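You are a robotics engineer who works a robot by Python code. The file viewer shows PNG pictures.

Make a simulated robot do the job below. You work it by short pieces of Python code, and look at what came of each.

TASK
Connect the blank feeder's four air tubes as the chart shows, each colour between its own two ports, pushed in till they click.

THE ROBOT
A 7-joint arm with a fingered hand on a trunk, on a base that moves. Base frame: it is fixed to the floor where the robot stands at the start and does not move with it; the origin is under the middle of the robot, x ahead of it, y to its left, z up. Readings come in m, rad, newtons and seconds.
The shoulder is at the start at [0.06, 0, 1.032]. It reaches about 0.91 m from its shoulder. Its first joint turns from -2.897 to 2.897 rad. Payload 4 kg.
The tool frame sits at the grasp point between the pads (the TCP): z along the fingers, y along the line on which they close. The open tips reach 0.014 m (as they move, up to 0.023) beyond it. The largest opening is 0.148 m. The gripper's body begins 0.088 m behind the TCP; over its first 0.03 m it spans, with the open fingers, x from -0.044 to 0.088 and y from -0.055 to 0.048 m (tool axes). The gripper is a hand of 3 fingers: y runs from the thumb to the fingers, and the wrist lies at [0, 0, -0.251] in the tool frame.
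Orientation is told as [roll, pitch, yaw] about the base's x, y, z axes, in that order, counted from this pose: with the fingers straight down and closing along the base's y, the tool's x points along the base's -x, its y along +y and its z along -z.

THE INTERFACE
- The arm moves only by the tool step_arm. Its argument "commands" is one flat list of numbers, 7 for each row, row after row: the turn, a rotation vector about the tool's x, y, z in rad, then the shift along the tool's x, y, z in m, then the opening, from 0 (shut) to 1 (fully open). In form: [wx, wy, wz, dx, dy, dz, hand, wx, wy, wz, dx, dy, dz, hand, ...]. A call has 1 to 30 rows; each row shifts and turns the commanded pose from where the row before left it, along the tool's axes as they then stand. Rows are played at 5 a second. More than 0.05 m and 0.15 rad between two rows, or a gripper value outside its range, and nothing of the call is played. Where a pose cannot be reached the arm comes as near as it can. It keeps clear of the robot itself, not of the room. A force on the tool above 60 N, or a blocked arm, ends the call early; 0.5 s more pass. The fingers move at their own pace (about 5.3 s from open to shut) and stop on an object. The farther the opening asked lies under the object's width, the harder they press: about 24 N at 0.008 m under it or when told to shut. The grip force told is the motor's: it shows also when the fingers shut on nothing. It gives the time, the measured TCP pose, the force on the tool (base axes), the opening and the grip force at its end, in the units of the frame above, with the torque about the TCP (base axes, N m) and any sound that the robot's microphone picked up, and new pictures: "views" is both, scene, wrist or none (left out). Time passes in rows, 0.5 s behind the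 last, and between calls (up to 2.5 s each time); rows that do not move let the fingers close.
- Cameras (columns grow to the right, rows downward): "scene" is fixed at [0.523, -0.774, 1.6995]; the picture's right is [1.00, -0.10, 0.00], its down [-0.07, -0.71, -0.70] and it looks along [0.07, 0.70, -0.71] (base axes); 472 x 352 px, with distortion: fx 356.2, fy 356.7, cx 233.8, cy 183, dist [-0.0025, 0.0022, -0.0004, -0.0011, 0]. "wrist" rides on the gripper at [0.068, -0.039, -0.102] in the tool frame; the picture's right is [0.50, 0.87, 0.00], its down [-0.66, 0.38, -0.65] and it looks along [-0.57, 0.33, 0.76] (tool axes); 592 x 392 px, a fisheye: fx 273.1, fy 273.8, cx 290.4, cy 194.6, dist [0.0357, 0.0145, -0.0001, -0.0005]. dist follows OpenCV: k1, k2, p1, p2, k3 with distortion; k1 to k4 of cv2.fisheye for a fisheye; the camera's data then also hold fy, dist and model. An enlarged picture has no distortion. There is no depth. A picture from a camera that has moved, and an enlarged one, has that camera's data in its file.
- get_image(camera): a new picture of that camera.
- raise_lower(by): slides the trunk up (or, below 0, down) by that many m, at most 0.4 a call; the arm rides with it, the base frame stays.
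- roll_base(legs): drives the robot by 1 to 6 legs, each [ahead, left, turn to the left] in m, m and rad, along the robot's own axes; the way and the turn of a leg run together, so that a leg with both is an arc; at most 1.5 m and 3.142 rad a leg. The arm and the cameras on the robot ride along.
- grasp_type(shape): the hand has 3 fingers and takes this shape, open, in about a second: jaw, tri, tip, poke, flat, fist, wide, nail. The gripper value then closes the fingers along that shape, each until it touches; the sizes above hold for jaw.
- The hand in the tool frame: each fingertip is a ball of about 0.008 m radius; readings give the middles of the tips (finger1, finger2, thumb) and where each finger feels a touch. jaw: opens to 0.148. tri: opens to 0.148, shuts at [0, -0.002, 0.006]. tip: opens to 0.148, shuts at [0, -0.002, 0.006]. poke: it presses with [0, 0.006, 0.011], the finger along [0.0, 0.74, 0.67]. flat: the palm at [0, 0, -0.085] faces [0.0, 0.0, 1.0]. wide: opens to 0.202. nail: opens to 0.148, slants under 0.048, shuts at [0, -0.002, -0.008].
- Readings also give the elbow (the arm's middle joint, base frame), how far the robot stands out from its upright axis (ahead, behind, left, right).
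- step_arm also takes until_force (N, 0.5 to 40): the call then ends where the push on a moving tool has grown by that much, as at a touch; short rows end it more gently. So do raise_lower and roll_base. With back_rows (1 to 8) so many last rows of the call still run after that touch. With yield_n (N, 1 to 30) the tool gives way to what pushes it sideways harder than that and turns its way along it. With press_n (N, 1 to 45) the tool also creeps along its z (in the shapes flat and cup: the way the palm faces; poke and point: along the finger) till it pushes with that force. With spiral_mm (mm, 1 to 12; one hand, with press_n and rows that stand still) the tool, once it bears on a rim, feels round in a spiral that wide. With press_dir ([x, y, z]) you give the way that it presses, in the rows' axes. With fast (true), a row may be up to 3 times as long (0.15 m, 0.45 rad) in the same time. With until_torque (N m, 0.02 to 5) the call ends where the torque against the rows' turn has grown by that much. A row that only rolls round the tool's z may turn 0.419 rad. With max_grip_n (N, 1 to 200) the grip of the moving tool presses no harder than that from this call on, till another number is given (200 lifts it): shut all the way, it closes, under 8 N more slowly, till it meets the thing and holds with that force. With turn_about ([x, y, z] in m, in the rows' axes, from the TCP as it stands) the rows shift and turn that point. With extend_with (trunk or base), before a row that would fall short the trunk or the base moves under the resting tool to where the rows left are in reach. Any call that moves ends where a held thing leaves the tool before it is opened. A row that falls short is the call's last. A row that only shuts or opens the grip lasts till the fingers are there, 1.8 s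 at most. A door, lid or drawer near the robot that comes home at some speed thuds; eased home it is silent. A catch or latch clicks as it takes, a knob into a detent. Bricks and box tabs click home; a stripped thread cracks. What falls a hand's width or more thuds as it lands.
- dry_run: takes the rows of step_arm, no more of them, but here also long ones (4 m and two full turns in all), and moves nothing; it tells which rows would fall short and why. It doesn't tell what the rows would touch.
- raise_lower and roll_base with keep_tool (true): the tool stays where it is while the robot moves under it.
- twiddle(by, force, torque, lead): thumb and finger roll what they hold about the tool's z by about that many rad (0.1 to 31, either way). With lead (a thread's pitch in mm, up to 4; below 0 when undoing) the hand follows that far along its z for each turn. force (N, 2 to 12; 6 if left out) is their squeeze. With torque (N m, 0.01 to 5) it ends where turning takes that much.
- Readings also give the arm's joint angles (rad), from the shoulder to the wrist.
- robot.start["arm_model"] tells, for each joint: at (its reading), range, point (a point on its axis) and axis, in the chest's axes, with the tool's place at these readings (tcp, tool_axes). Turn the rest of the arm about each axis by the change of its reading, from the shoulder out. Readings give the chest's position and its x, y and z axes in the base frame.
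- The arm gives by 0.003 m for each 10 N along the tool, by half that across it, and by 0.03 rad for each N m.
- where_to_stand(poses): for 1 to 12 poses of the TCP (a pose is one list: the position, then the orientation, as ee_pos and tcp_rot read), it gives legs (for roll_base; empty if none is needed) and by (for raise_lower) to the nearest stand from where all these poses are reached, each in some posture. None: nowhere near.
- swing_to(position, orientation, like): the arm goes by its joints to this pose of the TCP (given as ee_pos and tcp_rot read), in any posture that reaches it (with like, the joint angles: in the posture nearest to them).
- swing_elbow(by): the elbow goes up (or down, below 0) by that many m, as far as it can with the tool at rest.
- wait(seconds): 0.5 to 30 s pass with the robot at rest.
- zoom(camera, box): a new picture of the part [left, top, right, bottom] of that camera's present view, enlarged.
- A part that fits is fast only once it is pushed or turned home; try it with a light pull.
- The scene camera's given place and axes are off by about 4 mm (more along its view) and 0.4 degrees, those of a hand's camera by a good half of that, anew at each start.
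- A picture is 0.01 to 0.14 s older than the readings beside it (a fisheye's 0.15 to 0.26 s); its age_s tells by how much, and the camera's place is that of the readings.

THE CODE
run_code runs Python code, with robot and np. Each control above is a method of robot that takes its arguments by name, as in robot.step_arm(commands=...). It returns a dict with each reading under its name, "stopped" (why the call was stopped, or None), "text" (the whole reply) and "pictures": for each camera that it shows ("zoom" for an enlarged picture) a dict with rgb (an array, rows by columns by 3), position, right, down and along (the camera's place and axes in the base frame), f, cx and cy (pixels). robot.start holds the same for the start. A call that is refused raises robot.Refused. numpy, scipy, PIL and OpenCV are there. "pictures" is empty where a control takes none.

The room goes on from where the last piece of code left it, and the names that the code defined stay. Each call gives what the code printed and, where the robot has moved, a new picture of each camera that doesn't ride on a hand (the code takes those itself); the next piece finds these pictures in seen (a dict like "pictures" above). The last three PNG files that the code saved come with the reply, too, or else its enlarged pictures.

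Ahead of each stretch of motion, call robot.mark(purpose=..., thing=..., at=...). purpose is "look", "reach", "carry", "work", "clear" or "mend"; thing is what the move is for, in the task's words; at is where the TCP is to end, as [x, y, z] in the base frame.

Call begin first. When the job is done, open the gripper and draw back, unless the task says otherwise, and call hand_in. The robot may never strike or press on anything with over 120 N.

Request:
begin()

```text
The code runs in /workdir/runs/start0.
t: 0.0
ee_pos: [0.3115, -0.1598, 1.1436]
tcp_rot: [-0.002, 0.0, 0.001]
wrist_force: [0.5, -0.8, -0.7]
moment: [-0.02, 0.02, -0.02]
grip_width: 0.148
finger_force: 0.0
shape: jaw
fingertips: [[0.0709, 0.0409, 0.0065], [-0.0715, 0.041, 0.0054], [0.0, -0.0821, 0.0066]]
joint angles: [-0.469, -0.305, -0.787, 1.796, -0.215, 1.566, -1.864]
elbow: [0.0005, -0.0583, 1.36]
trunk travel left (down, up): [-0.467, 0.123]
robot x, y, heading: [-0.0021, 0.0, -0.002]
stands out: [0.394, 0.285, 0.331, 0.261]
chest position: [-0.0007, 0.0017, 1.0316]
chest axes: [[1.0, 0.0, 0.0], [0.0, 1.0, 0.0], [0.0, 0.0, 1.0]]
at 0 s; pictures: scene
```

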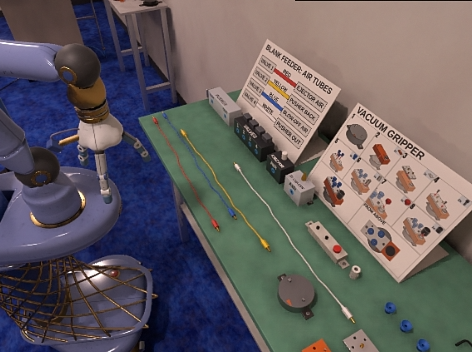

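```python
from PIL import Image
print(robot.start.keys())
print(robot.start['arm_model'])
def save(p,name):
    Image.fromarray(p['rgb']).save(name)
r=robot.zoom(camera='scene',box=[235,30,355,160]);print(r['text']);save(r['pictures']['zoom'],'a.png')
r=robot.zoom(camera='scene',box=[200,80,330,215]);save(r['pictures']['zoom'],'b.png')
r=robot.zoom(camera='scene',box=[130,90,370,340]);save(r['pictures']['zoom'],'c.png')
print({k:v for k,v in r['pictures']['zoom'].items() if k!='rgb'})
```

```text
dict_keys(['stopped', 'text', 't', 'ee_pos', 'tcp_rot', 'wrist_force', 'moment', 'grip_width', 'finger_force', 'shape', 'fingertips', 'joint angles', 'elbow', 'trunk travel left (down, up)', 'robot x, y, heading', 'stands out', 'chest position', 'chest axes', 'pictures', 'arm_model'])
{'at': [-0.46897, -0.30473, -0.78749, 1.79542, -0.21433, 1.56469, -1.86436], 'range': [[-2.86234, 2.86234], [-1.46608, 2.05949], [-2.56563, 2.56563], [0.03491, 2.56563], [-2.86234, 2.86234], [-2.00713, 2.00713], [-3.00197, 3.00197]], 'point': [[0.06, 0.0, -0.1617], [0.06, 0.0, 0.0002], [0.033, -0.0137, 0.0965], [0.0035, -0.0576, 0.329], [0.1006, -0.0951, 0.3641], [0.311, -0.1588, 0.3627], [0.311, -0.1588, 0.2927]], 'axis': [[0.0, 0.0, -1.0], [-0.4519, 0.8921, 0.0], [-0.2677, -0.1356, 0.9539], [0.2841, 0.9349, 0.2126], [0.9572, -0.2895, -0.006], [0.2895, 0.9572, 0.0], [0.0, 0.0, -1.0]], 'slides': [False, False, False, False, False, False, False], 'tcp': [0.3111, -0.1588, 0.1121], 'tool_axes': [[-1.0, 0.0001, 0.0], [0.0001, 1.0, 0.0], [0.0, 0.0, -1.0]]}
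2.70 times; it has an f, cx and cy of its own
{'position': array([ 0.523 , -0.774 ,  1.6995]), 'right': array([ 0.9955, -0.0951,  0.    ]), 'down': array([-0.0675, -0.7067, -0.7043]), 'along': array([ 0.067 ,  0.7011, -0.7099]), 'f': 499.7, 'cx': 212.9, 'cy': 130.3, 'age_s': 0.024}
at 0 s; pictures: a.png, b.png, c.png
```

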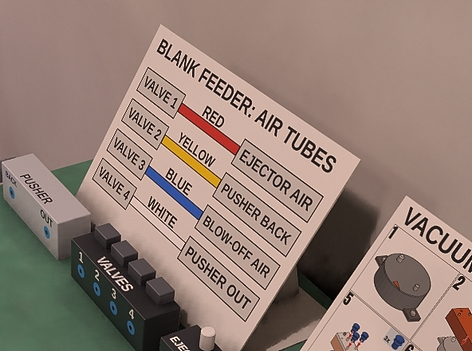

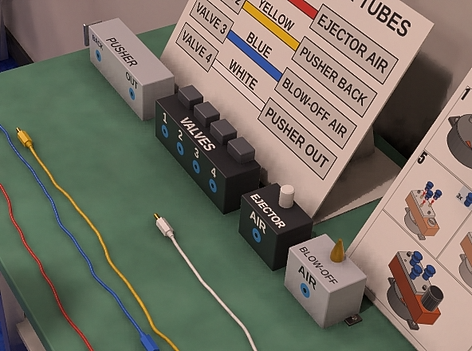

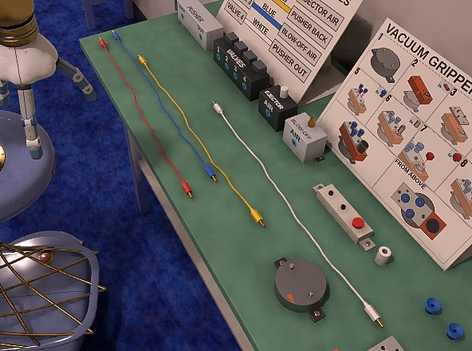

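```python
def Z(box,name=None,cam='scene'):
    r=robot.zoom(camera=cam,box=box);p=r['pictures']['zoom']
    if name: save(p,name)
    return p
def big(p,name,s=2):
    im=Image.fromarray(p['rgb']);im.resize((im.width*s,im.height*s),Image.LANCZOS).save(name)
p=Z([145,105,205,150]);big(p,'a.png')
p=Z([200,200,280,260]);big(p,'b.png')
r=robot.get_image(camera='wrist');w0=r['pictures']['wrist'];big(w0,'c.png');print({k:v for k,v in w0.items() if k!='rgb'})
```

```text
{'position': array([ 0.2431, -0.1983,  1.2472]), 'right': array([-5.014e-01,  8.652e-01, -2.000e-04]), 'down': array([0.6538, 0.3791, 0.6549]), 'along': array([ 0.5667,  0.3283, -0.7557]), 'f': 273.1, 'cx': 290.4, 'cy': 194.6, 'fy': 273.8, 'dist': array([ 0.0357,  0.0145, -0.0001, -0.0005]), 'model': 'fisheye', 'age_s': 0.207}
at 0 s; pictures: a.png, b.png, c.png
```

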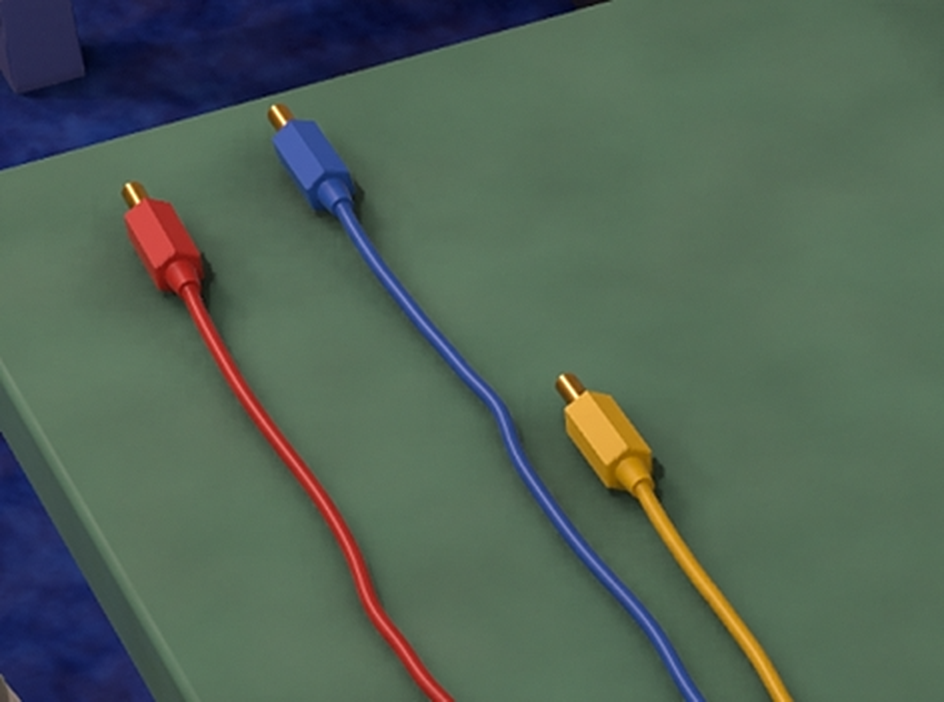

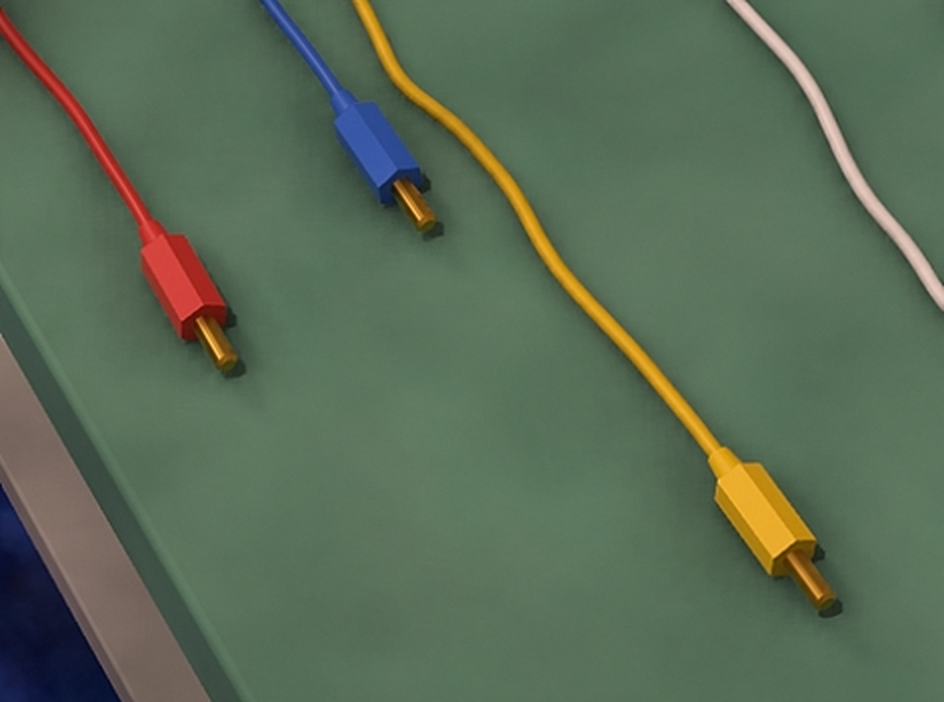

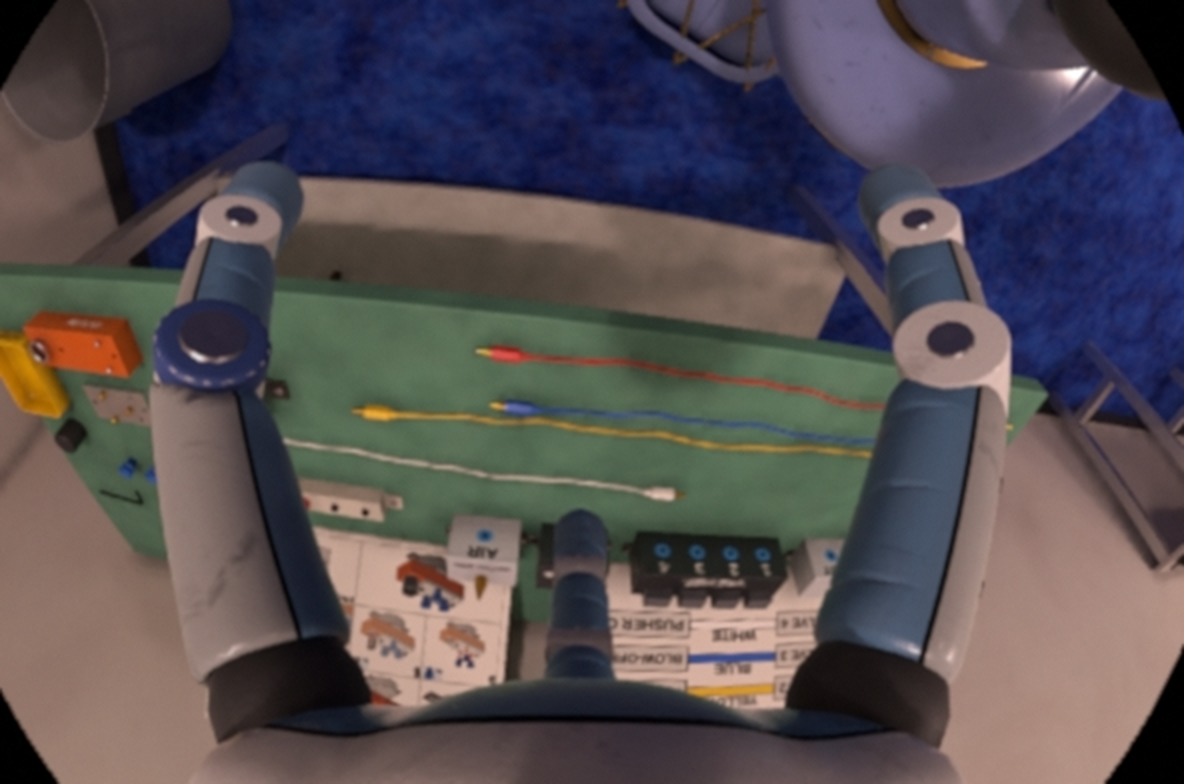

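```python
import cv2
from scipy.spatial.transform import Rotation as Rot
def ray(p,u,v):
    if p.get('model')=='fisheye':
        K=np.array([[p['f'],0,p['cx']],[0,p['fy'],p['cy']],[0,0,1]])
        x,y=cv2.fisheye.undistortPoints(np.array([[[u,v]]],float),K,np.array(p['dist'],float))[0,0]
    else:
        x=(u-p['cx'])/p['f'];y=(v-p['cy'])/p.get('fy',p['f'])
    d=x*np.array(p['right'])+y*np.array(p['down'])+np.array(p['along'])
    return np.array(p['position']),d/np.linalg.norm(d)
def proj(p,X):
    d=np.array(X,float)-p['position'];c=np.array([d@p['right'],d@p['down'],d@p['along']])
    if p.get('model')=='fisheye':
        r=np.hypot(c[0],c[1]);th=np.arctan2(r,c[2]);k=p['dist']
        td=th*(1+k[0]*th**2+k[1]*th**4+k[2]*th**6+k[3]*th**8)
        return np.array([p['cx']+p['f']*td*c[0]/r,p['cy']+p['fy']*td*c[1]/r])
    return np.array([p['cx']+p['f']*c[0]/c[2],p['cy']+p.get('fy',p['f'])*c[1]/c[2]])
def tri(rays):
    A=np.zeros((3,3));b=np.zeros(3)
    for o,d in rays:
        M=np.eye(3)-np.outer(d,d);A+=M;b+=M@o
    X=np.linalg.solve(A,b)
    return X,[float(np.linalg.norm(np.cross(X-o,d))) for o,d in rays]
def onz(p,u,v,z):
    o,d=ray(p,u,v);return o+d*(z-o[2])/d[2]
np.set_printoptions(precision=4,suppress=True)
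sV=Z([228,110,288,165]);big(sV,'a.png')
wV=Z([305,245,405,315],cam='wrist');big(wV,'b.png');print({k:v for k,v in wV.items() if k!='rgb'},wV['rgb'].shape)
wB=Z([210,240,310,310],cam='wrist');big(wB,'c.png')
```

```text
{'position': array([ 0.2431, -0.1983,  1.2472]), 'right': array([-0.5014,  0.8652, -0.0002]), 'down': array([0.6538, 0.3791, 0.6549]), 'along': array([ 0.5667,  0.3283, -0.7557]), 'f': 1419.0, 'cx': -76.9, 'cy': -186.9, 'age_s': 0.207} (592, 592, 3)
at 0 s; pictures: a.png, b.png, c.png
```

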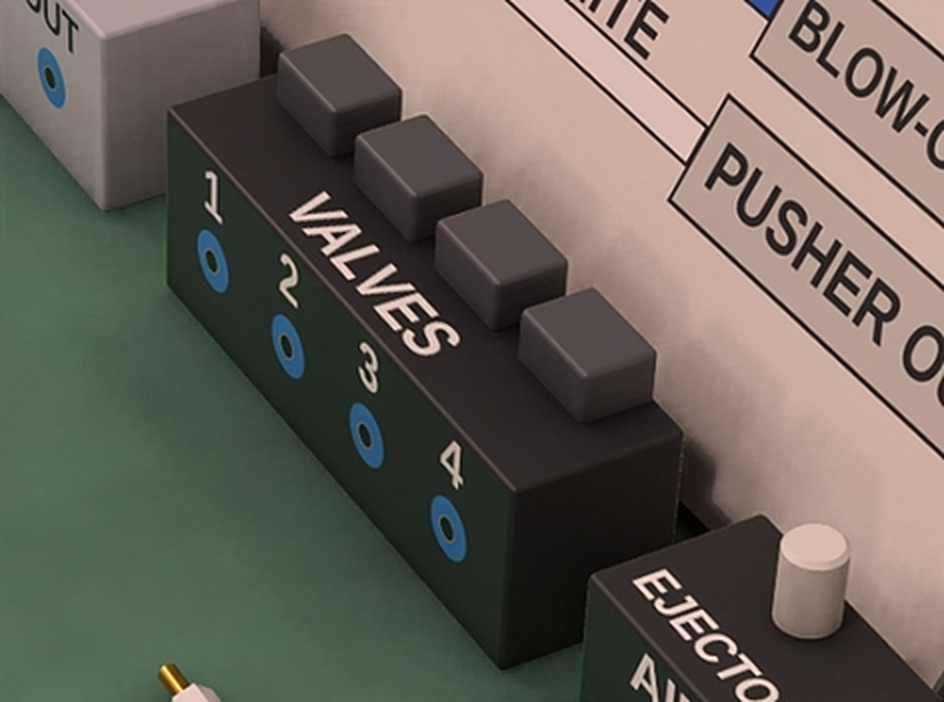

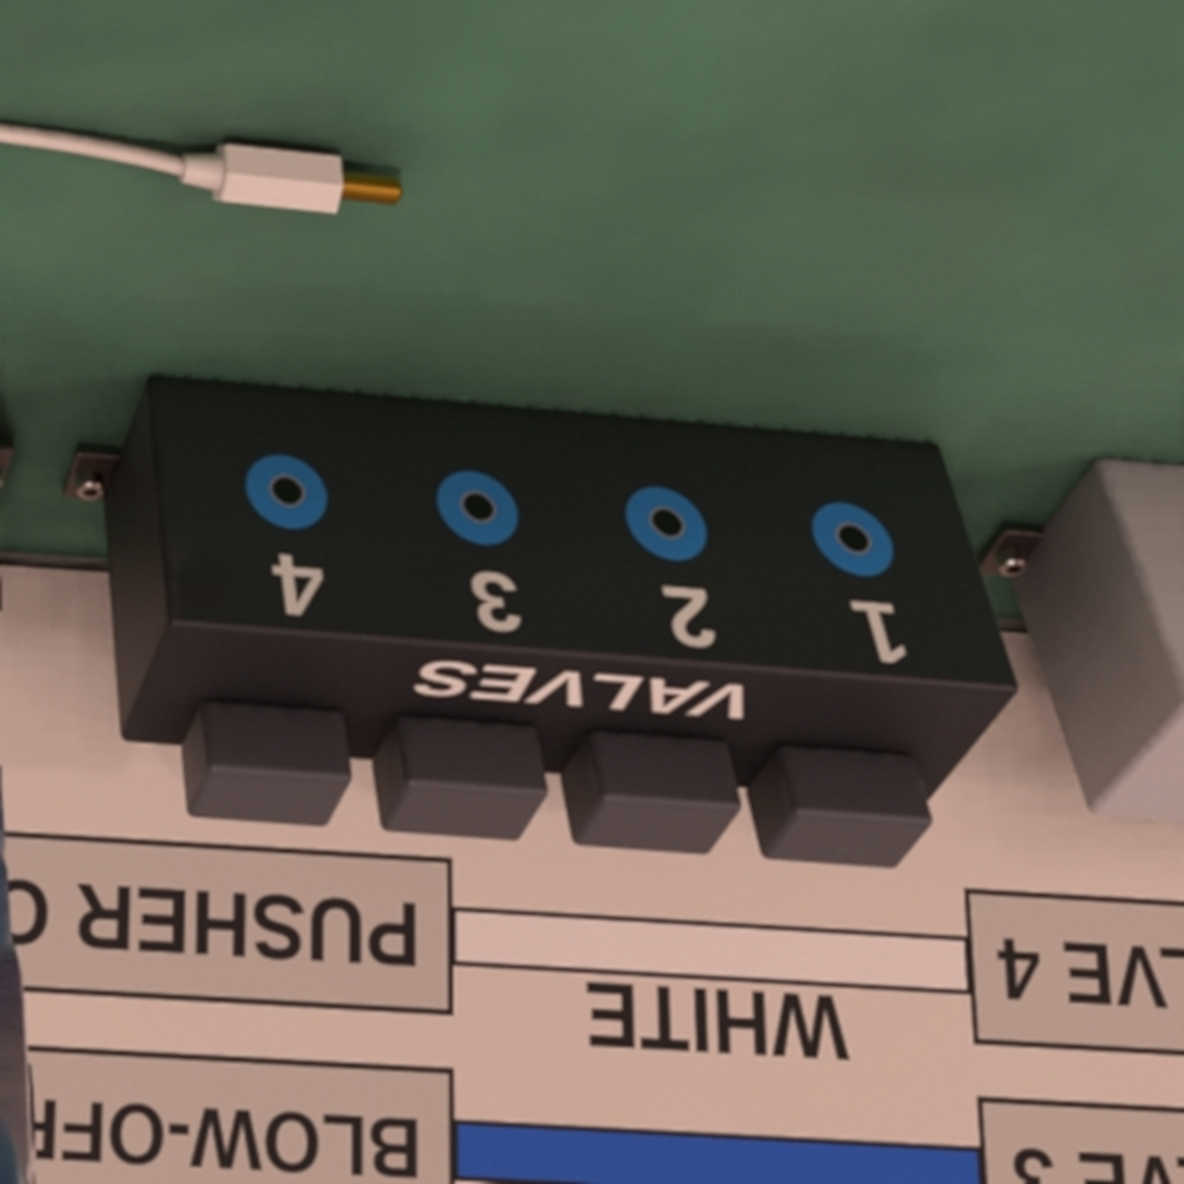

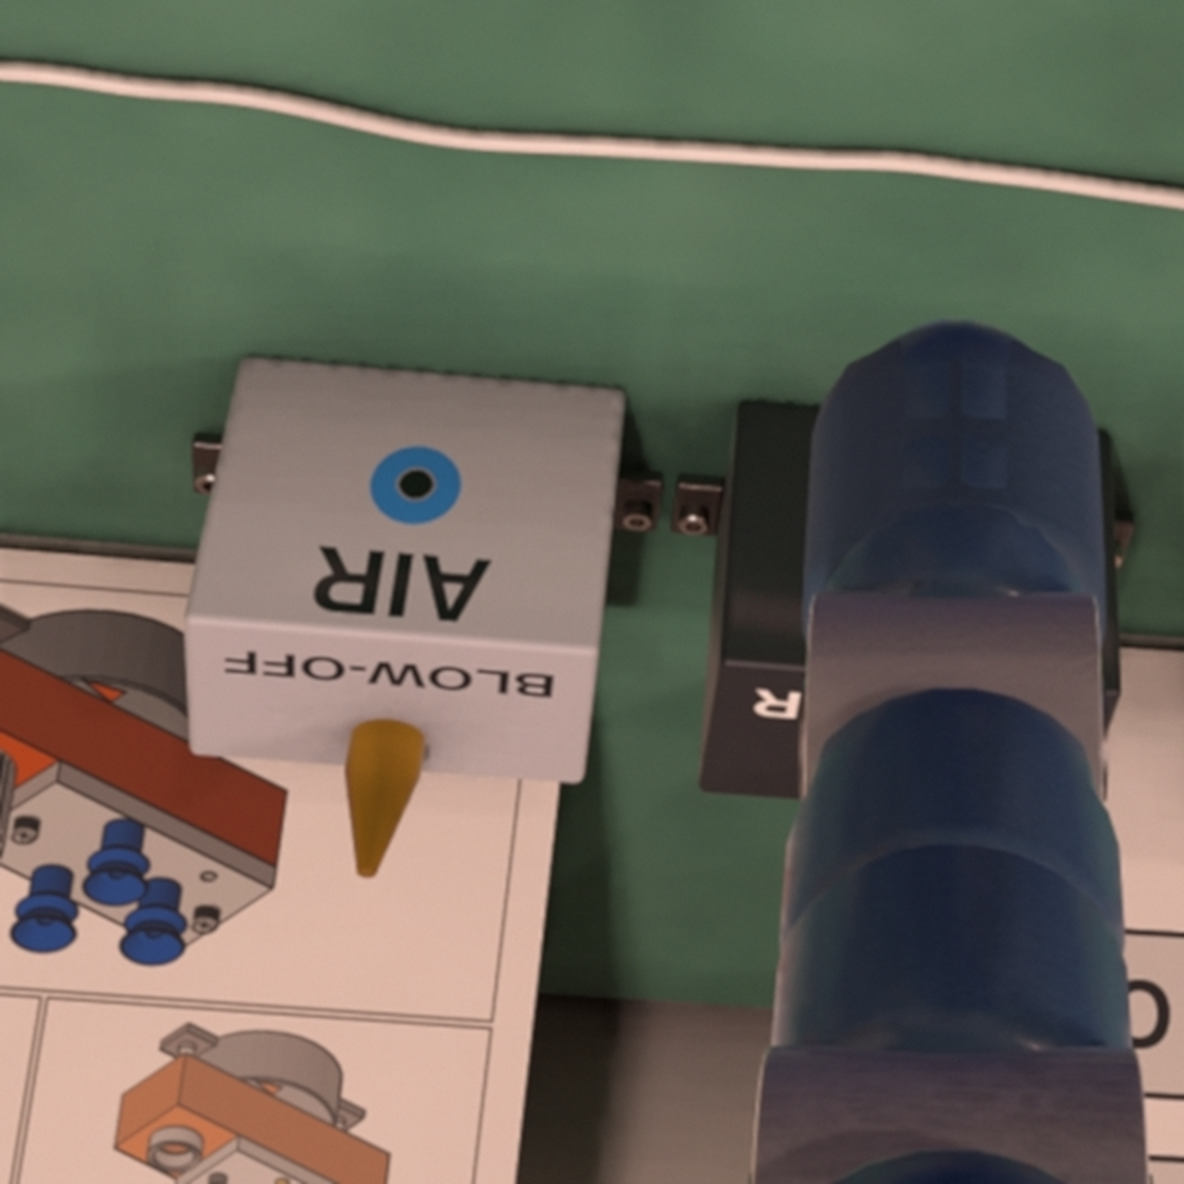

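```python
from scipy import ndimage as ndi
def rings(p,minA=40):
    im=p['rgb'].astype(float);R,G,B=im[...,0],im[...,1],im[...,2]
    m=(B>R+35)&(G>R+22)&(B>G+8)&(G>0.62*B)&(B>75)
    l,n=ndi.label(m);out=[]
    for i in range(1,n+1):
        k=l==i
        if k.sum()<minA: continue
        f=ndi.binary_fill_holes(k)
        hole=f.sum()-k.sum()
        v,u=ndi.center_of_mass(f)
        out.append((round(u,2),round(v,2),int(f.sum()),int(hole)))
    return sorted(out)
sE=Z([258,150,318,210]);sP=Z([200,80,260,135])
for p in (sV,wV,wB,sE,sP): print(rings(p))
big(sE,'a.png');big(sP,'b.png')
```

```text
[(np.float64(25.17), np.float64(38.25), 254, 48), (np.float64(106.02), np.float64(130.05), 330, 53), (np.float64(143.52), np.float64(172.53), 352, 60), (np.float64(182.83), np.float64(217.25), 369, 65), (np.float64(223.9), np.float64(263.9), 392, 68)]
[(np.float64(142.66), np.float64(245.49), 1129, 242), (np.float64(238.32), np.float64(253.54), 1111, 239), (np.float64(332.64), np.float64(261.51), 1099, 227), (np.float64(425.81), np.float64(269.25), 1086, 223)]
[(np.float64(207.33), np.float64(242.25), 1296, 279)]
[(np.float64(49.88), np.float64(10.18), 278, 59), (np.float64(147.39), np.float64(119.37), 395, 69), (np.float64(256.53), np.float64(243.42), 442, 86)]
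[(np.float64(120.98), np.float64(135.58), 213, 38), (np.float64(203.58), np.float64(229.47), 256, 44), (np.float64(284.4), np.float64(321.08), 334, 53)]
at 0 s; pictures: a.png, b.png
```

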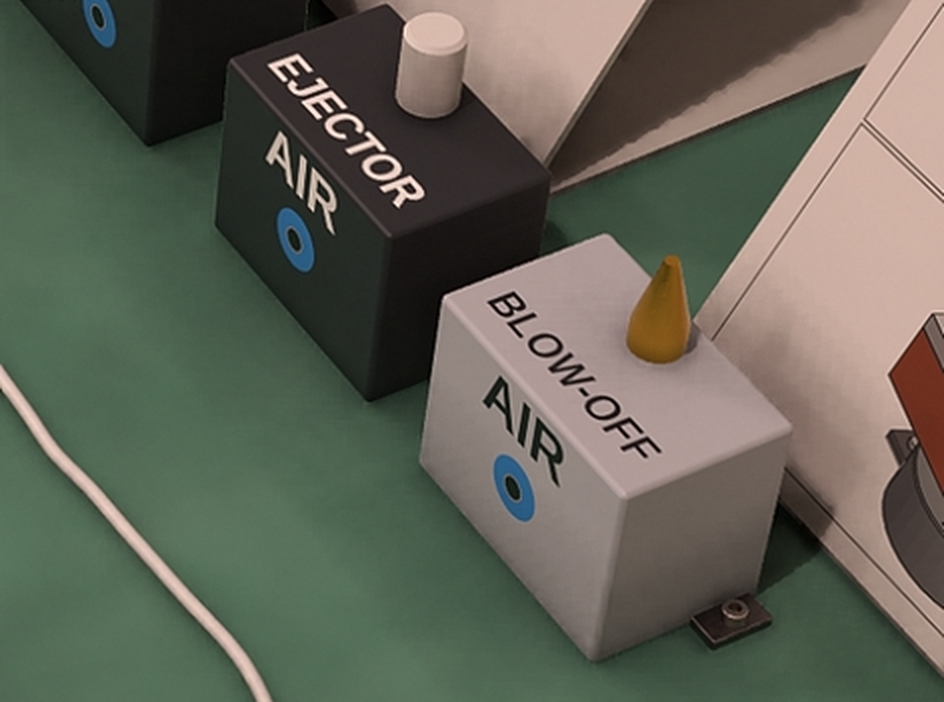

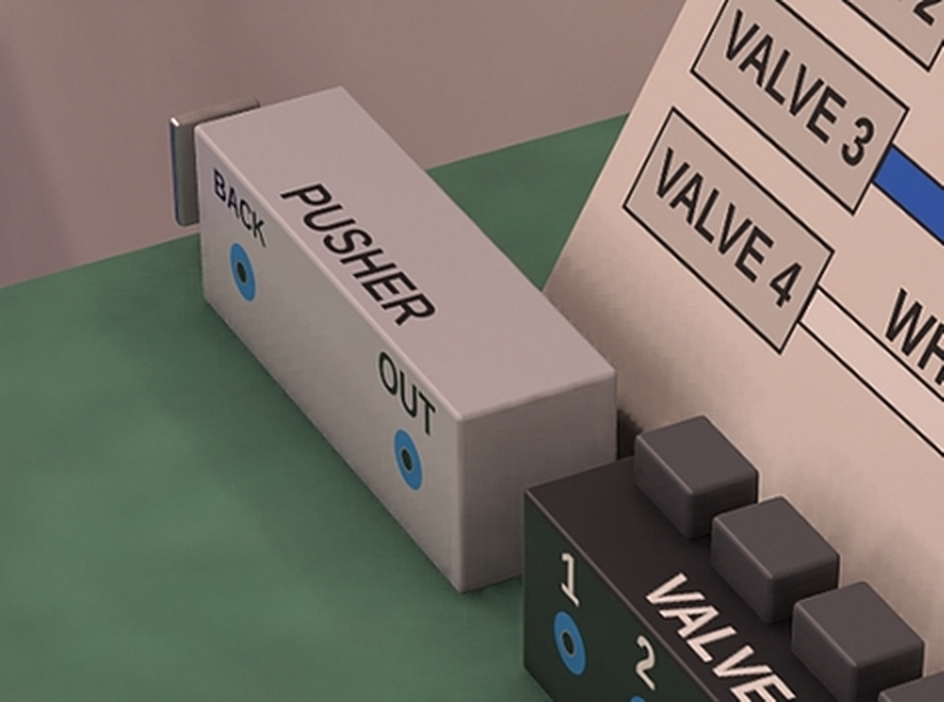

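```python
rs=rings(sV);rw=rings(wV)
P0={}
for i in range(4):
    X,e=tri([ray(sV,*rs[1+i][:2]),ray(wV,*rw[3-i][:2])]);P0['V%d'%(i+1)]=X;print(i+1,X,e)
X,e=tri([ray(sE,*rings(sE)[2][:2]),ray(wB,*rings(wB)[0][:2])]);print('blow',X,e);P0['BL']=X
def h(u,v): return (u/2-0.25,v/2-0.25)
for nm,a,b in [('Vb4',(503,668),(150,376)),('Vb1',(167,286),(938,443)),('Vt4',(514,491),(172,622)),('Vt1',(169,107),(1016,688)),('Vt4back',(682,432),(122,740)),('wtip',(165,670),(402,190))]:
    print(nm,*tri([ray(sV,*h(*a)),ray(wV,*h(*b))]))
for nm,a,b in [('Bb',(593,661),(241,359)),('Bb2',(419,462),(626,392)),('Bt',(625,498),(187,614)),('Bt2',(443,297),(598,647))]:
    print(nm,*tri([ray(sE,*h(*a)),ray(wB,*h(*b))]))
zp=np.mean([P0[k][2] for k in P0])
P0['EJ']=onz(sE,*rings(sE)[1][:2],zp);P0['PB']=onz(sP,*rings(sP)[0][:2],zp);P0['PO']=onz(sP,*rings(sP)[1][:2],zp)
print(P0)
wR=Z([230,160,290,220],cam='wrist');big(wR,'a.png')
wY=Z([165,180,225,240],cam='wrist');big(wY,'b.png')
sW=Z([310,280,380,335]);big(sW,'c.png')
```

```text
1 [0.6407 0.3042 0.8861] [0.000818688858054486, 0.0008186888580543763]
2 [0.6582 0.2629 0.8854] [0.0007318603013610502, 0.0007318603013609634]
3 [0.6758 0.2215 0.8845] [0.0005798703827260722, 0.0005798703827262752]
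4 [0.6934 0.1799 0.8837] [0.0004872306135329582, 0.0004872306135329547]
blow [ 0.7782 -0.0215  0.8808] [0.00028951605185950093, 0.0002895160518592193]
Vb4 [0.7064 0.1539 0.8539] [0.0005309255286902695, 0.0005309255286901264]
Vb1 [0.6298 0.3319 0.8571] [0.000481991496257872, 0.00048199149625768856]
Vt4 [0.7059 0.1533 0.918 ] [0.0005943031365762314, 0.000594303136576295]
Vt1 [0.6306 0.3325 0.9208] [0.0014330760285336498, 0.00143307602853367]
Vt4back [0.7549 0.1729 0.9183] [0.0008737358709950566, 0.0008737358709949979]
wtip [0.6122 0.155  0.8611] [0.00012459988934116352, 0.00012459988934112267]
Bb [ 0.7952 -0.0599  0.8517] [0.0001541795979473636, 0.00015417959794718322]
Bb2 [0.763  0.0179 0.8519] [0.00026089019795421525, 0.00026089019795430676]
Bt [ 0.7954 -0.0592  0.9142] [0.0006541088061222285, 0.0006541088061223112]
Bt2 [0.7631 0.0179 0.9153] [0.0006348778968498722, 0.0006348778968497885]
{'V1': array([0.6407, 0.3042, 0.8861]), 'V2': array([0.6582, 0.2629, 0.8854]), 'V3': array([0.6758, 0.2215, 0.8845]), 'V4': array([0.6934, 0.1799, 0.8837]), 'BL': array([ 0.7782, -0.0215,  0.8808]), 'EJ': array([0.7355, 0.0777, 0.8841]), 'PB': array([0.5551, 0.5176, 0.8841]), 'PO': array([0.6006, 0.4066, 0.8841])}
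at 0 s; pictures: a.png, b.png, c.png
```

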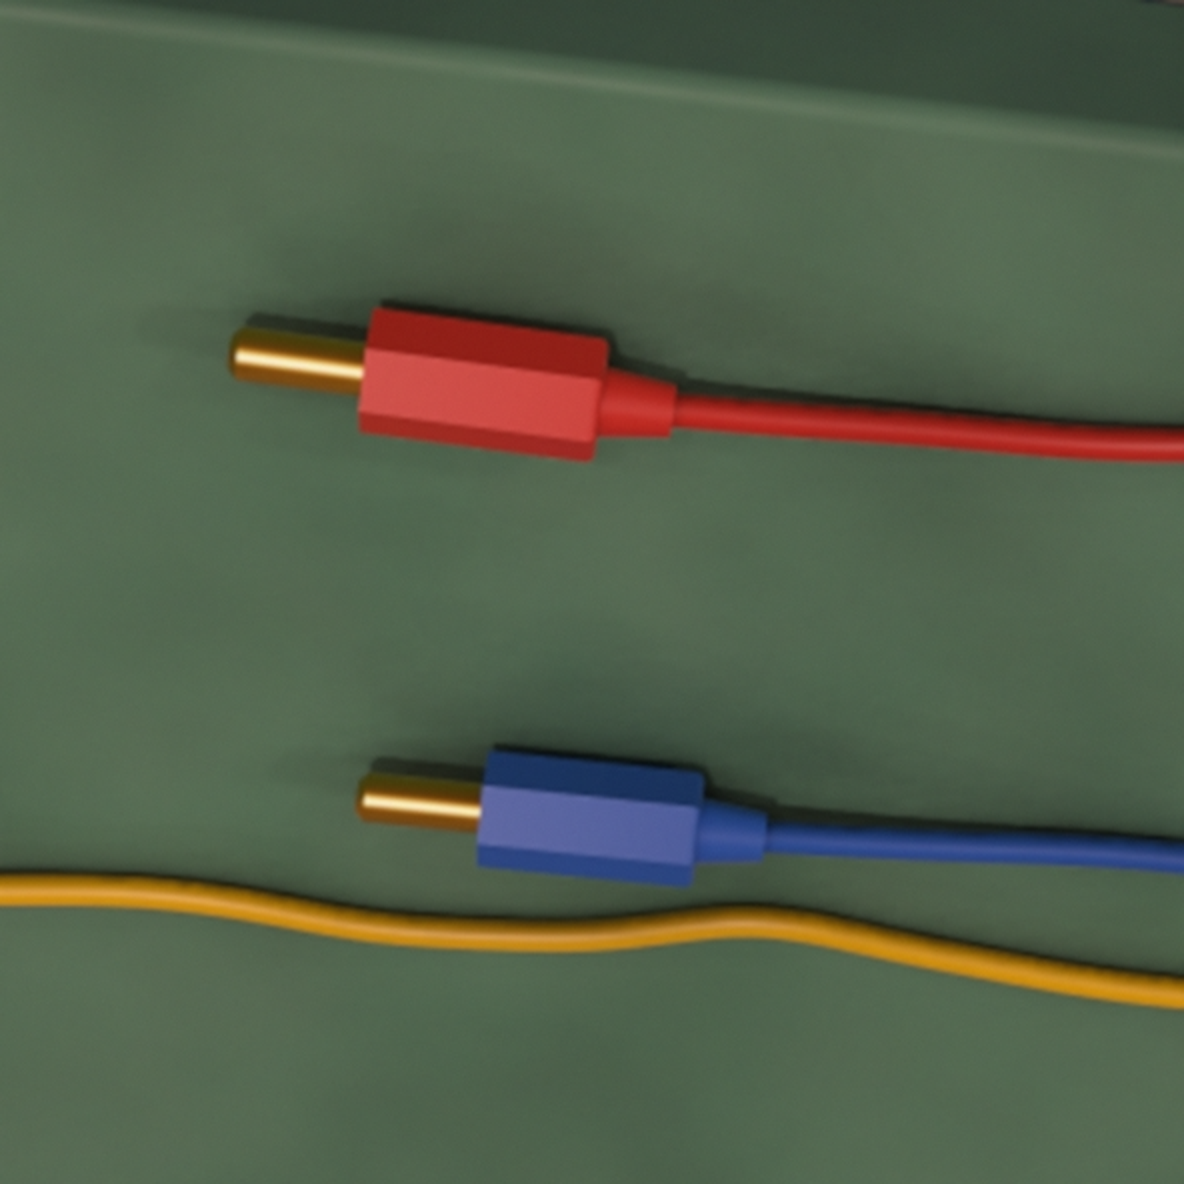

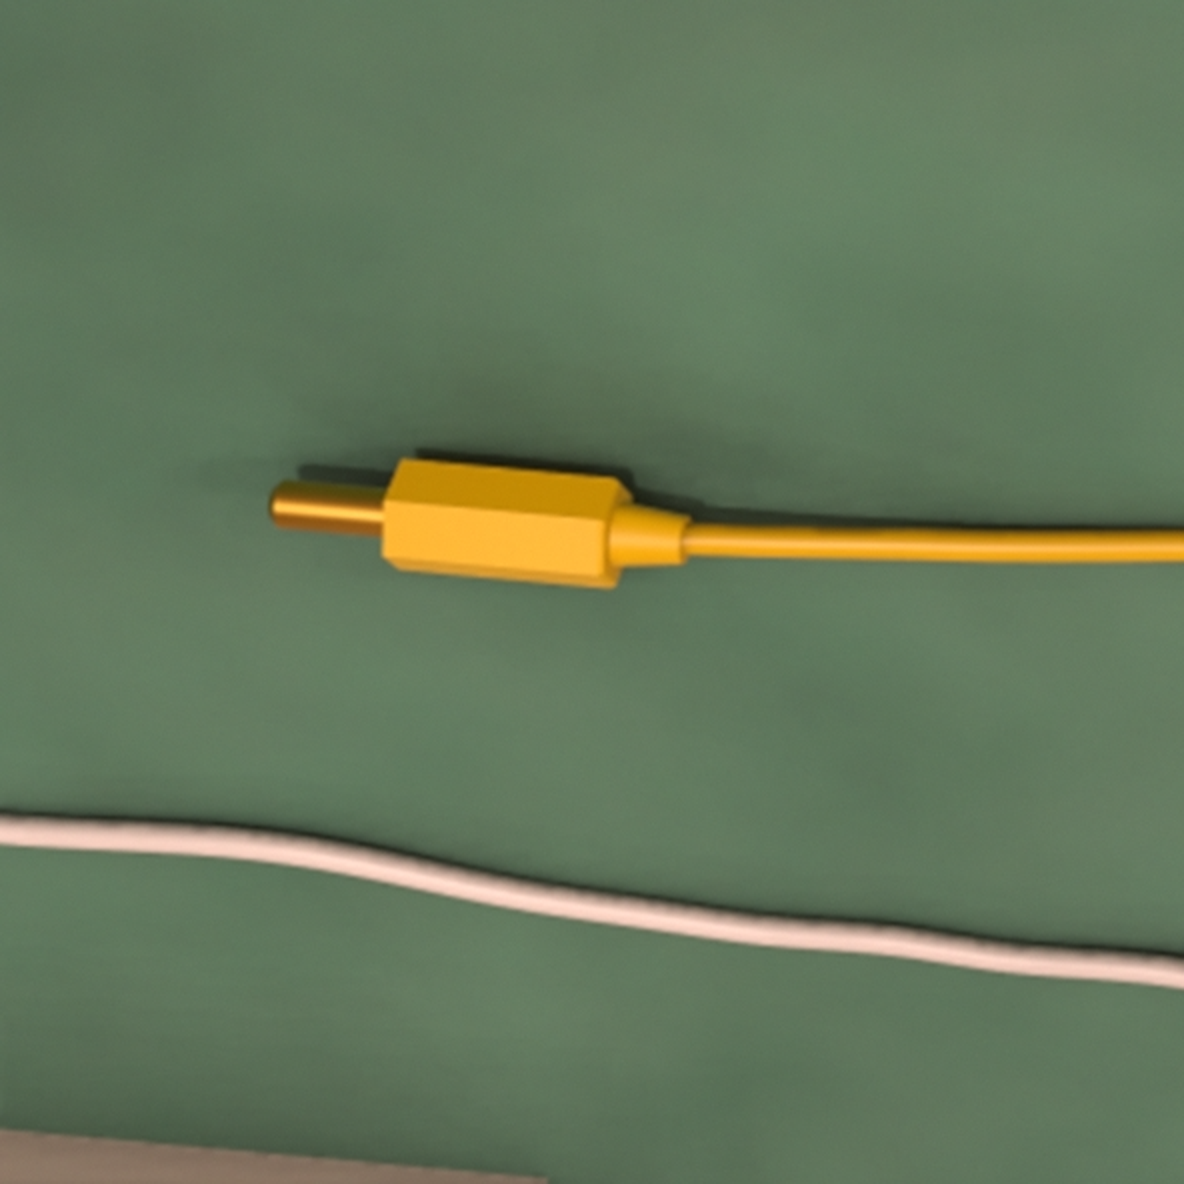

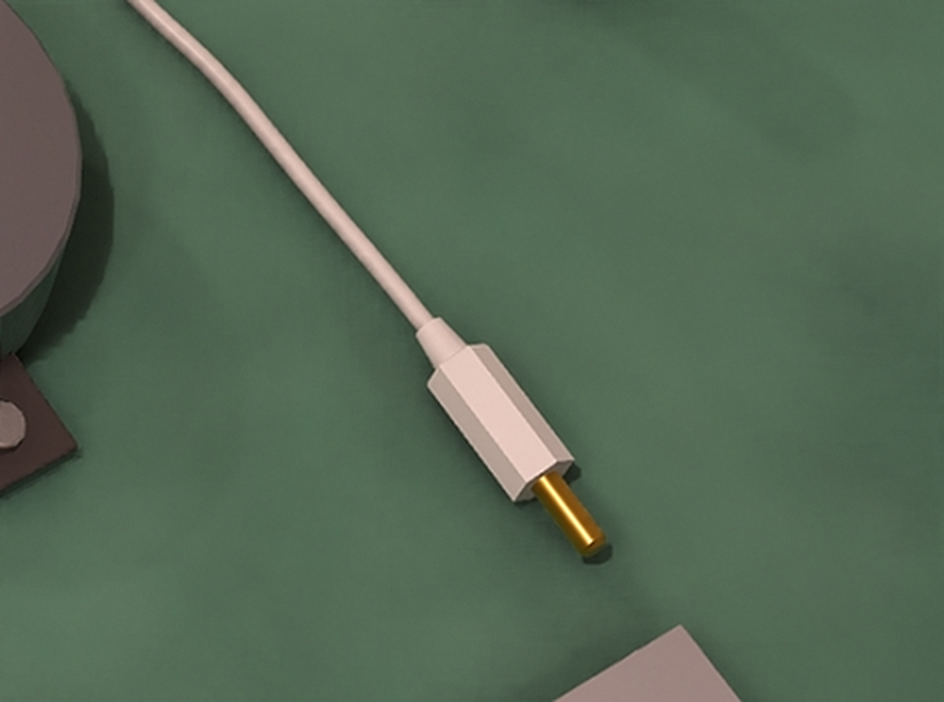

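```python
sF=Z([145,105,205,150]);sN=Z([200,200,280,260])
zt=0.853
print('red tip',*tri([ray(sN,*h(227,363)),ray(wR,*h(229,353))]))
print('blue tip',*tri([ray(sN,*h(426,222)),ray(wR,*h(357,796))]))
print('yel tip',*tri([ray(sN,*h(826,601)),ray(wY,*h(268,504))]))
print('red boot',*tri([ray(sN,*h(147,226)),ray(wR,*h(675,411))]))
print('blue boot',*tri([ray(sN,*h(340,96)),ray(wR,*h(767,837))]))
print('yel boot',*tri([ray(sN,*h(719,454)),ray(wY,*h(687,540))]))
for nm,uv in [('tip',(229,353)),('front',(365,370)),('back',(601,399)),('boot',(675,411)),('s1',(377,308)),('s2',(361,431)),('st1',(300,334)),('st2',(294,387)),('c1',(900,412)),('c2',(898,448))]:
    print(nm,onz(wR,*h(*uv),0.860))
ang=np.arctan2(0.7782-0.6407,0.3042+0.0215);print(np.degrees(ang))
n=np.array([np.cos(ang),np.sin(ang),0]);t=np.array([-np.sin(ang),np.cos(ang),0]);up=np.array([0,0,1.])
O=P0['V4'].copy();O[2]=0
def T(X): d=np.array(X)-O;return np.array([d@n,d@t,d[2]])
def W(a,b,z): return O+a*n+b*t+z*up
for k in P0: print(k,T(P0[k]))
print('robot',T([0,0,0]))
plug0={}
for nm,p,tip,boot in [('Rn',sN,(227,363),(147,226)),('Bn',sN,(426,222),(340,96)),('Yn',sN,(826,601),(719,454)),('Rf',sF,(132,189),(187,288)),('Bf',sF,(277,111),(341,204)),('Yf',sF,(566,381),(640,485)),('Wn',sW,(594,545),(428,326)),('Wf',wV,(402,190),(184,167))]:
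    a=onz(p,*h(*tip),0.861);b=onz(p,*h(*boot),0.861);plug0[nm]=(a,b);d=T(a)-T(b)
    print(nm,T(a),T(b),np.linalg.norm(d),np.degrees(np.arctan2(d[1],d[0])))
def topview(p,name,z=0.856,ar=(-0.42,0.25),br=(-0.7,0.6),s=1000):
    A,B=np.meshgrid(np.arange(ar[1],ar[0],-1/s),np.arange(br[1],br[0],-1/s),indexing='ij')
    X=O+A[...,None]*n+B[...,None]*t+z*up;d=X-p['position']
    u=p['cx']+p['f']*(d@p['right'])/(d@p['along']);v=p['cy']+p['f']*(d@p['down'])/(d@p['along'])
    im=cv2.remap(p['rgb'],u.astype('f4'),v.astype('f4'),cv2.INTER_CUBIC)
    for a in np.arange(-0.5,0.31,0.1):
        y=int(round((ar[1]-a)*s));cv2.line(im,(0,y),(12,y),(255,255,255));cv2.putText(im,'%.1f'%a,(14,y+4),0,0.45,(255,255,255))
    for b in np.arange(-0.7,0.71,0.1):
        x=int(round((br[1]-b)*s));cv2.line(im,(x,0),(x,12),(255,255,255));cv2.putText(im,'%.1f'%b,(x-10,26),0,0.45,(255,255,255))
    Image.fromarray(im).save(name)
topview(Z([120,60,440,352]),'a.png')
```

```text
red tip [ 0.5412 -0.1354  0.8588] [0.001322560829218398, 0.0013225608292184567]
blue tip [ 0.5949 -0.0961  0.8593] [0.0006638317818837896, 0.0006638317818839113]
yel tip [ 0.6787 -0.2194  0.8572] [0.0004656789968612513, 0.00046567899686091946]
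red boot [ 0.5235 -0.0898  0.8593] [0.0013826617416009689, 0.0013826617416010367]
blue boot [ 0.5765 -0.0508  0.859 ] [0.0008181188669732566, 0.0008181188669733495]
yel boot [ 0.6598 -0.1738  0.8565] [0.0006299734819037936, 0.0006299734819038532]
tip [ 0.5415 -0.1346  0.86  ]
front [ 0.5362 -0.1208  0.86  ]
back [ 0.5268 -0.0967  0.86  ]
boot [ 0.5242 -0.0889  0.86  ]
s1 [ 0.5278 -0.1231  0.86  ]
s2 [ 0.5441 -0.1178  0.86  ]
st1 [ 0.5352 -0.1289  0.86  ]
st2 [ 0.5422 -0.1266  0.86  ]
c1 [ 0.5118 -0.0673  0.86  ]
c2 [ 0.5164 -0.0651  0.86  ]
22.887897384224594
V1 [-0.0003  0.1351  0.8861]
V2 [-0.0002  0.0902  0.8854]
V3 [-0.0001  0.0452  0.8845]
V4 [0.     0.     0.8837]
BL [-0.0003 -0.2186  0.8808]
EJ [-0.001  -0.1105  0.8841]
PB [0.0039 0.3649 0.8841]
PO [0.0026 0.2449 0.8841]
robot [-0.7088  0.1039  0.    ]
Rn [-0.2648 -0.2338  0.861 ] [-0.2633 -0.1849  0.861 ] 0.04899534106668721 -91.82229289369242
Bn [-0.1994 -0.2178  0.861 ] [-0.199  -0.1695  0.861 ] 0.048355377471195865 -90.48796352037556
Yn [-0.1709 -0.3645  0.861 ] [-0.171 -0.316  0.861] 0.048580650661767553 -89.84549705773632
Rf [-0.2422  0.4058  0.861 ] [-0.2445  0.3576  0.861 ] 0.04823087869260065 87.36084266615575
Bf [-0.1966  0.4216  0.861 ] [-0.1968  0.3736  0.861 ] 0.04792570232122303 89.71846895794852
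Yf [-0.1746  0.2754  0.861 ] [-0.1748  0.2277  0.861 ] 0.04766658552407644 89.76516696310821
Wn [-0.1019 -0.6312  0.861 ] [-0.1007 -0.5828  0.861 ] 0.04841263980572687 -91.40318015791969
Wf [-0.0843  0.0088  0.861 ] [-0.0861 -0.0399  0.861 ] 0.04867124177304053 87.84650349448358
at 0 s; pictures: a.png
```

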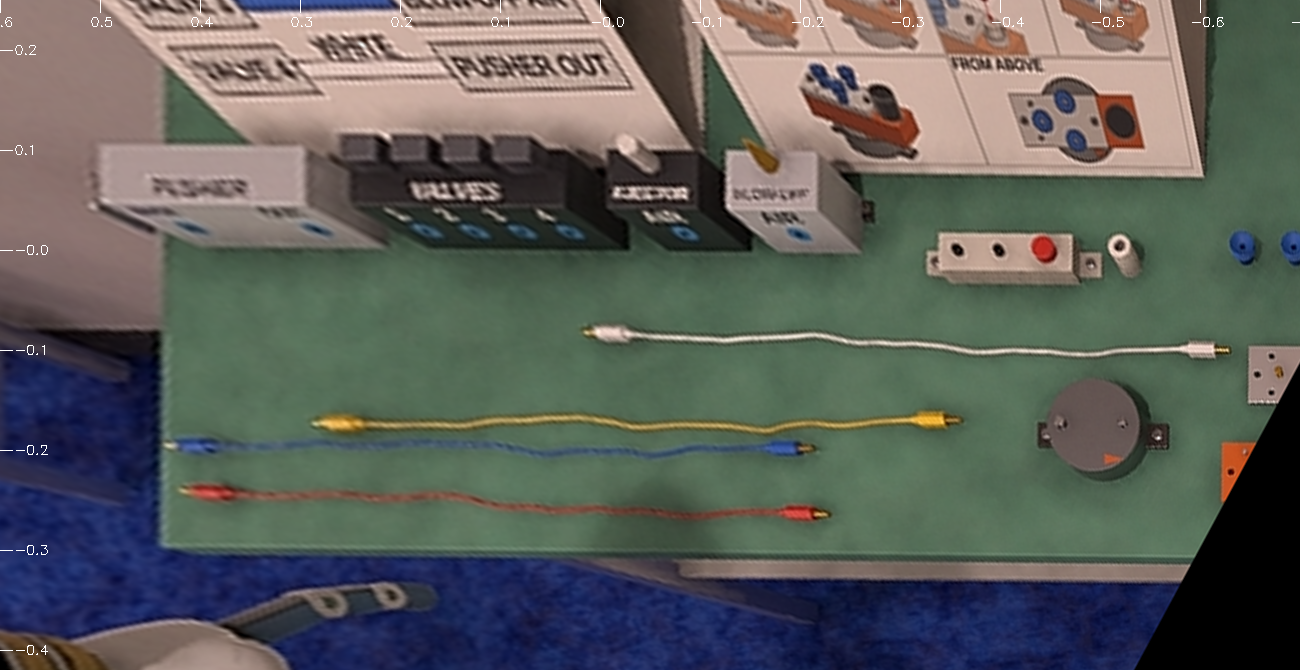

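```python
R0=np.diag([-1.,1,-1])
def Rof(rpy): return Rot.from_euler('xyz',rpy).as_matrix()@R0
def rpyof(R): return Rot.from_matrix(R@R0).as_euler('xyz')
S=dict(robot.start)
def pose(): return np.array(S['ee_pos'],float),Rof(S['tcp_rot'])
etop=np.array([np.cos(np.pi/6),0.5,0]);eside=np.array([-0.5,np.cos(np.pi/6),0]);ez=np.array([0,0,1.])
def Rgrip(az,phi):
    u=np.array([np.cos(az),np.sin(az),0]);l=np.cross(up,u)
    B=np.stack([np.cos(phi)*u+np.sin(phi)*up,-l,np.sin(phi)*u-np.cos(phi)*up],1)
    return B@np.stack([etop,eside,ez],1).T
def rows_of(poses,g,start=None):
    p,R=start if start is not None else pose();out=[]
    gs=g if hasattr(g,'__len__') else [g]*len(poses)
    for (q,Q),gi in zip(poses,gs):
        out+=list(Rot.from_matrix(R.T@Q).as_rotvec())+list(R.T@(q-p))+[gi];p,R=q,Q
    return [float(x) for x in out]
phi=np.radians(55)
seq=[(W(-0.085,-0.03,0.87),Rgrip(ang+np.pi/2,phi)),(W(-0.02,0.245,0.89),Rgrip(ang,phi)),(W(-0.09,-0.31,0.87),Rgrip(ang-np.pi/2,phi)),(W(-0.02,0,0.89),Rgrip(ang,phi)),
(W(-0.175,0.25,0.87),Rgrip(ang+np.pi/2,phi)),(W(-0.02,0.365,0.89),Rgrip(ang,phi)),(W(-0.2,-0.19,0.87),Rgrip(ang-np.pi/2,phi)),(W(-0.02,-0.219,0.89),Rgrip(ang,phi)),(W(-0.243,0.38,0.87),Rgrip(ang+np.pi/2,phi)),(W(-0.02,0.135,0.89),Rgrip(ang,phi)),(W(-0.264,-0.2,0.87),Rgrip(ang-np.pi/2,phi))]
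print(robot.dry_run(commands=rows_of(seq,1.0))['text'])
big(Z([35,95,165,210]),'a.png')
big(Z([60,60,240,340],cam='wrist'),'b.png')
```

```text
Traceback (most recent call last):
  File "code7", line 21, in <module>
    print(robot.dry_run(commands=rows_of(seq,1.0))['text'])
          ~~~~~~~~~~~~~^^^^^^^^^^^^^^^^^^^^^^^^^^^
Refused: row 11 goes too far
at 0 s; pictures: scene
```

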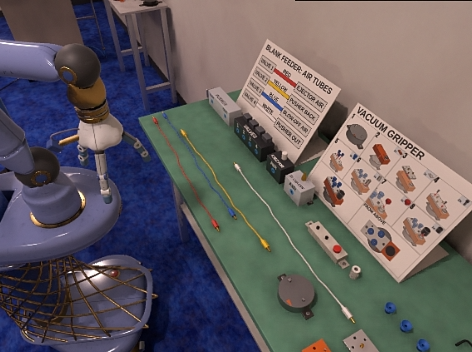

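```python
print(robot.dry_run(commands=rows_of(seq[:6],1.0))['text'])
print(robot.dry_run(commands=rows_of(seq[5:],1.0)))
big(Z([35,95,165,210]),'a.png')
big(Z([60,60,240,340],cam='wrist'),'b.png',1)
```

```text
every row is in reach
fingertips at the last pose, as now bent (base frame): [[0.581, 0.53, 0.955], [0.544, 0.437, 0.854], [0.489, 0.568, 0.855]]
{'stopped': None, 'text': 'every row is in reach\nfingertips at the last pose, as now bent (base frame): [[0.548, -0.154, 0.934], [0.455, -0.116, 0.833], [0.586, -0.061, 0.833]]', 'every row is in reach': '', 'fingertips at the last pose, as now bent (base frame)': [[0.548, -0.154, 0.934], [0.455, -0.116, 0.833], [0.586, -0.061, 0.833]], 'pictures': {}}
at 0 s; pictures: scene, a.png, b.png
```

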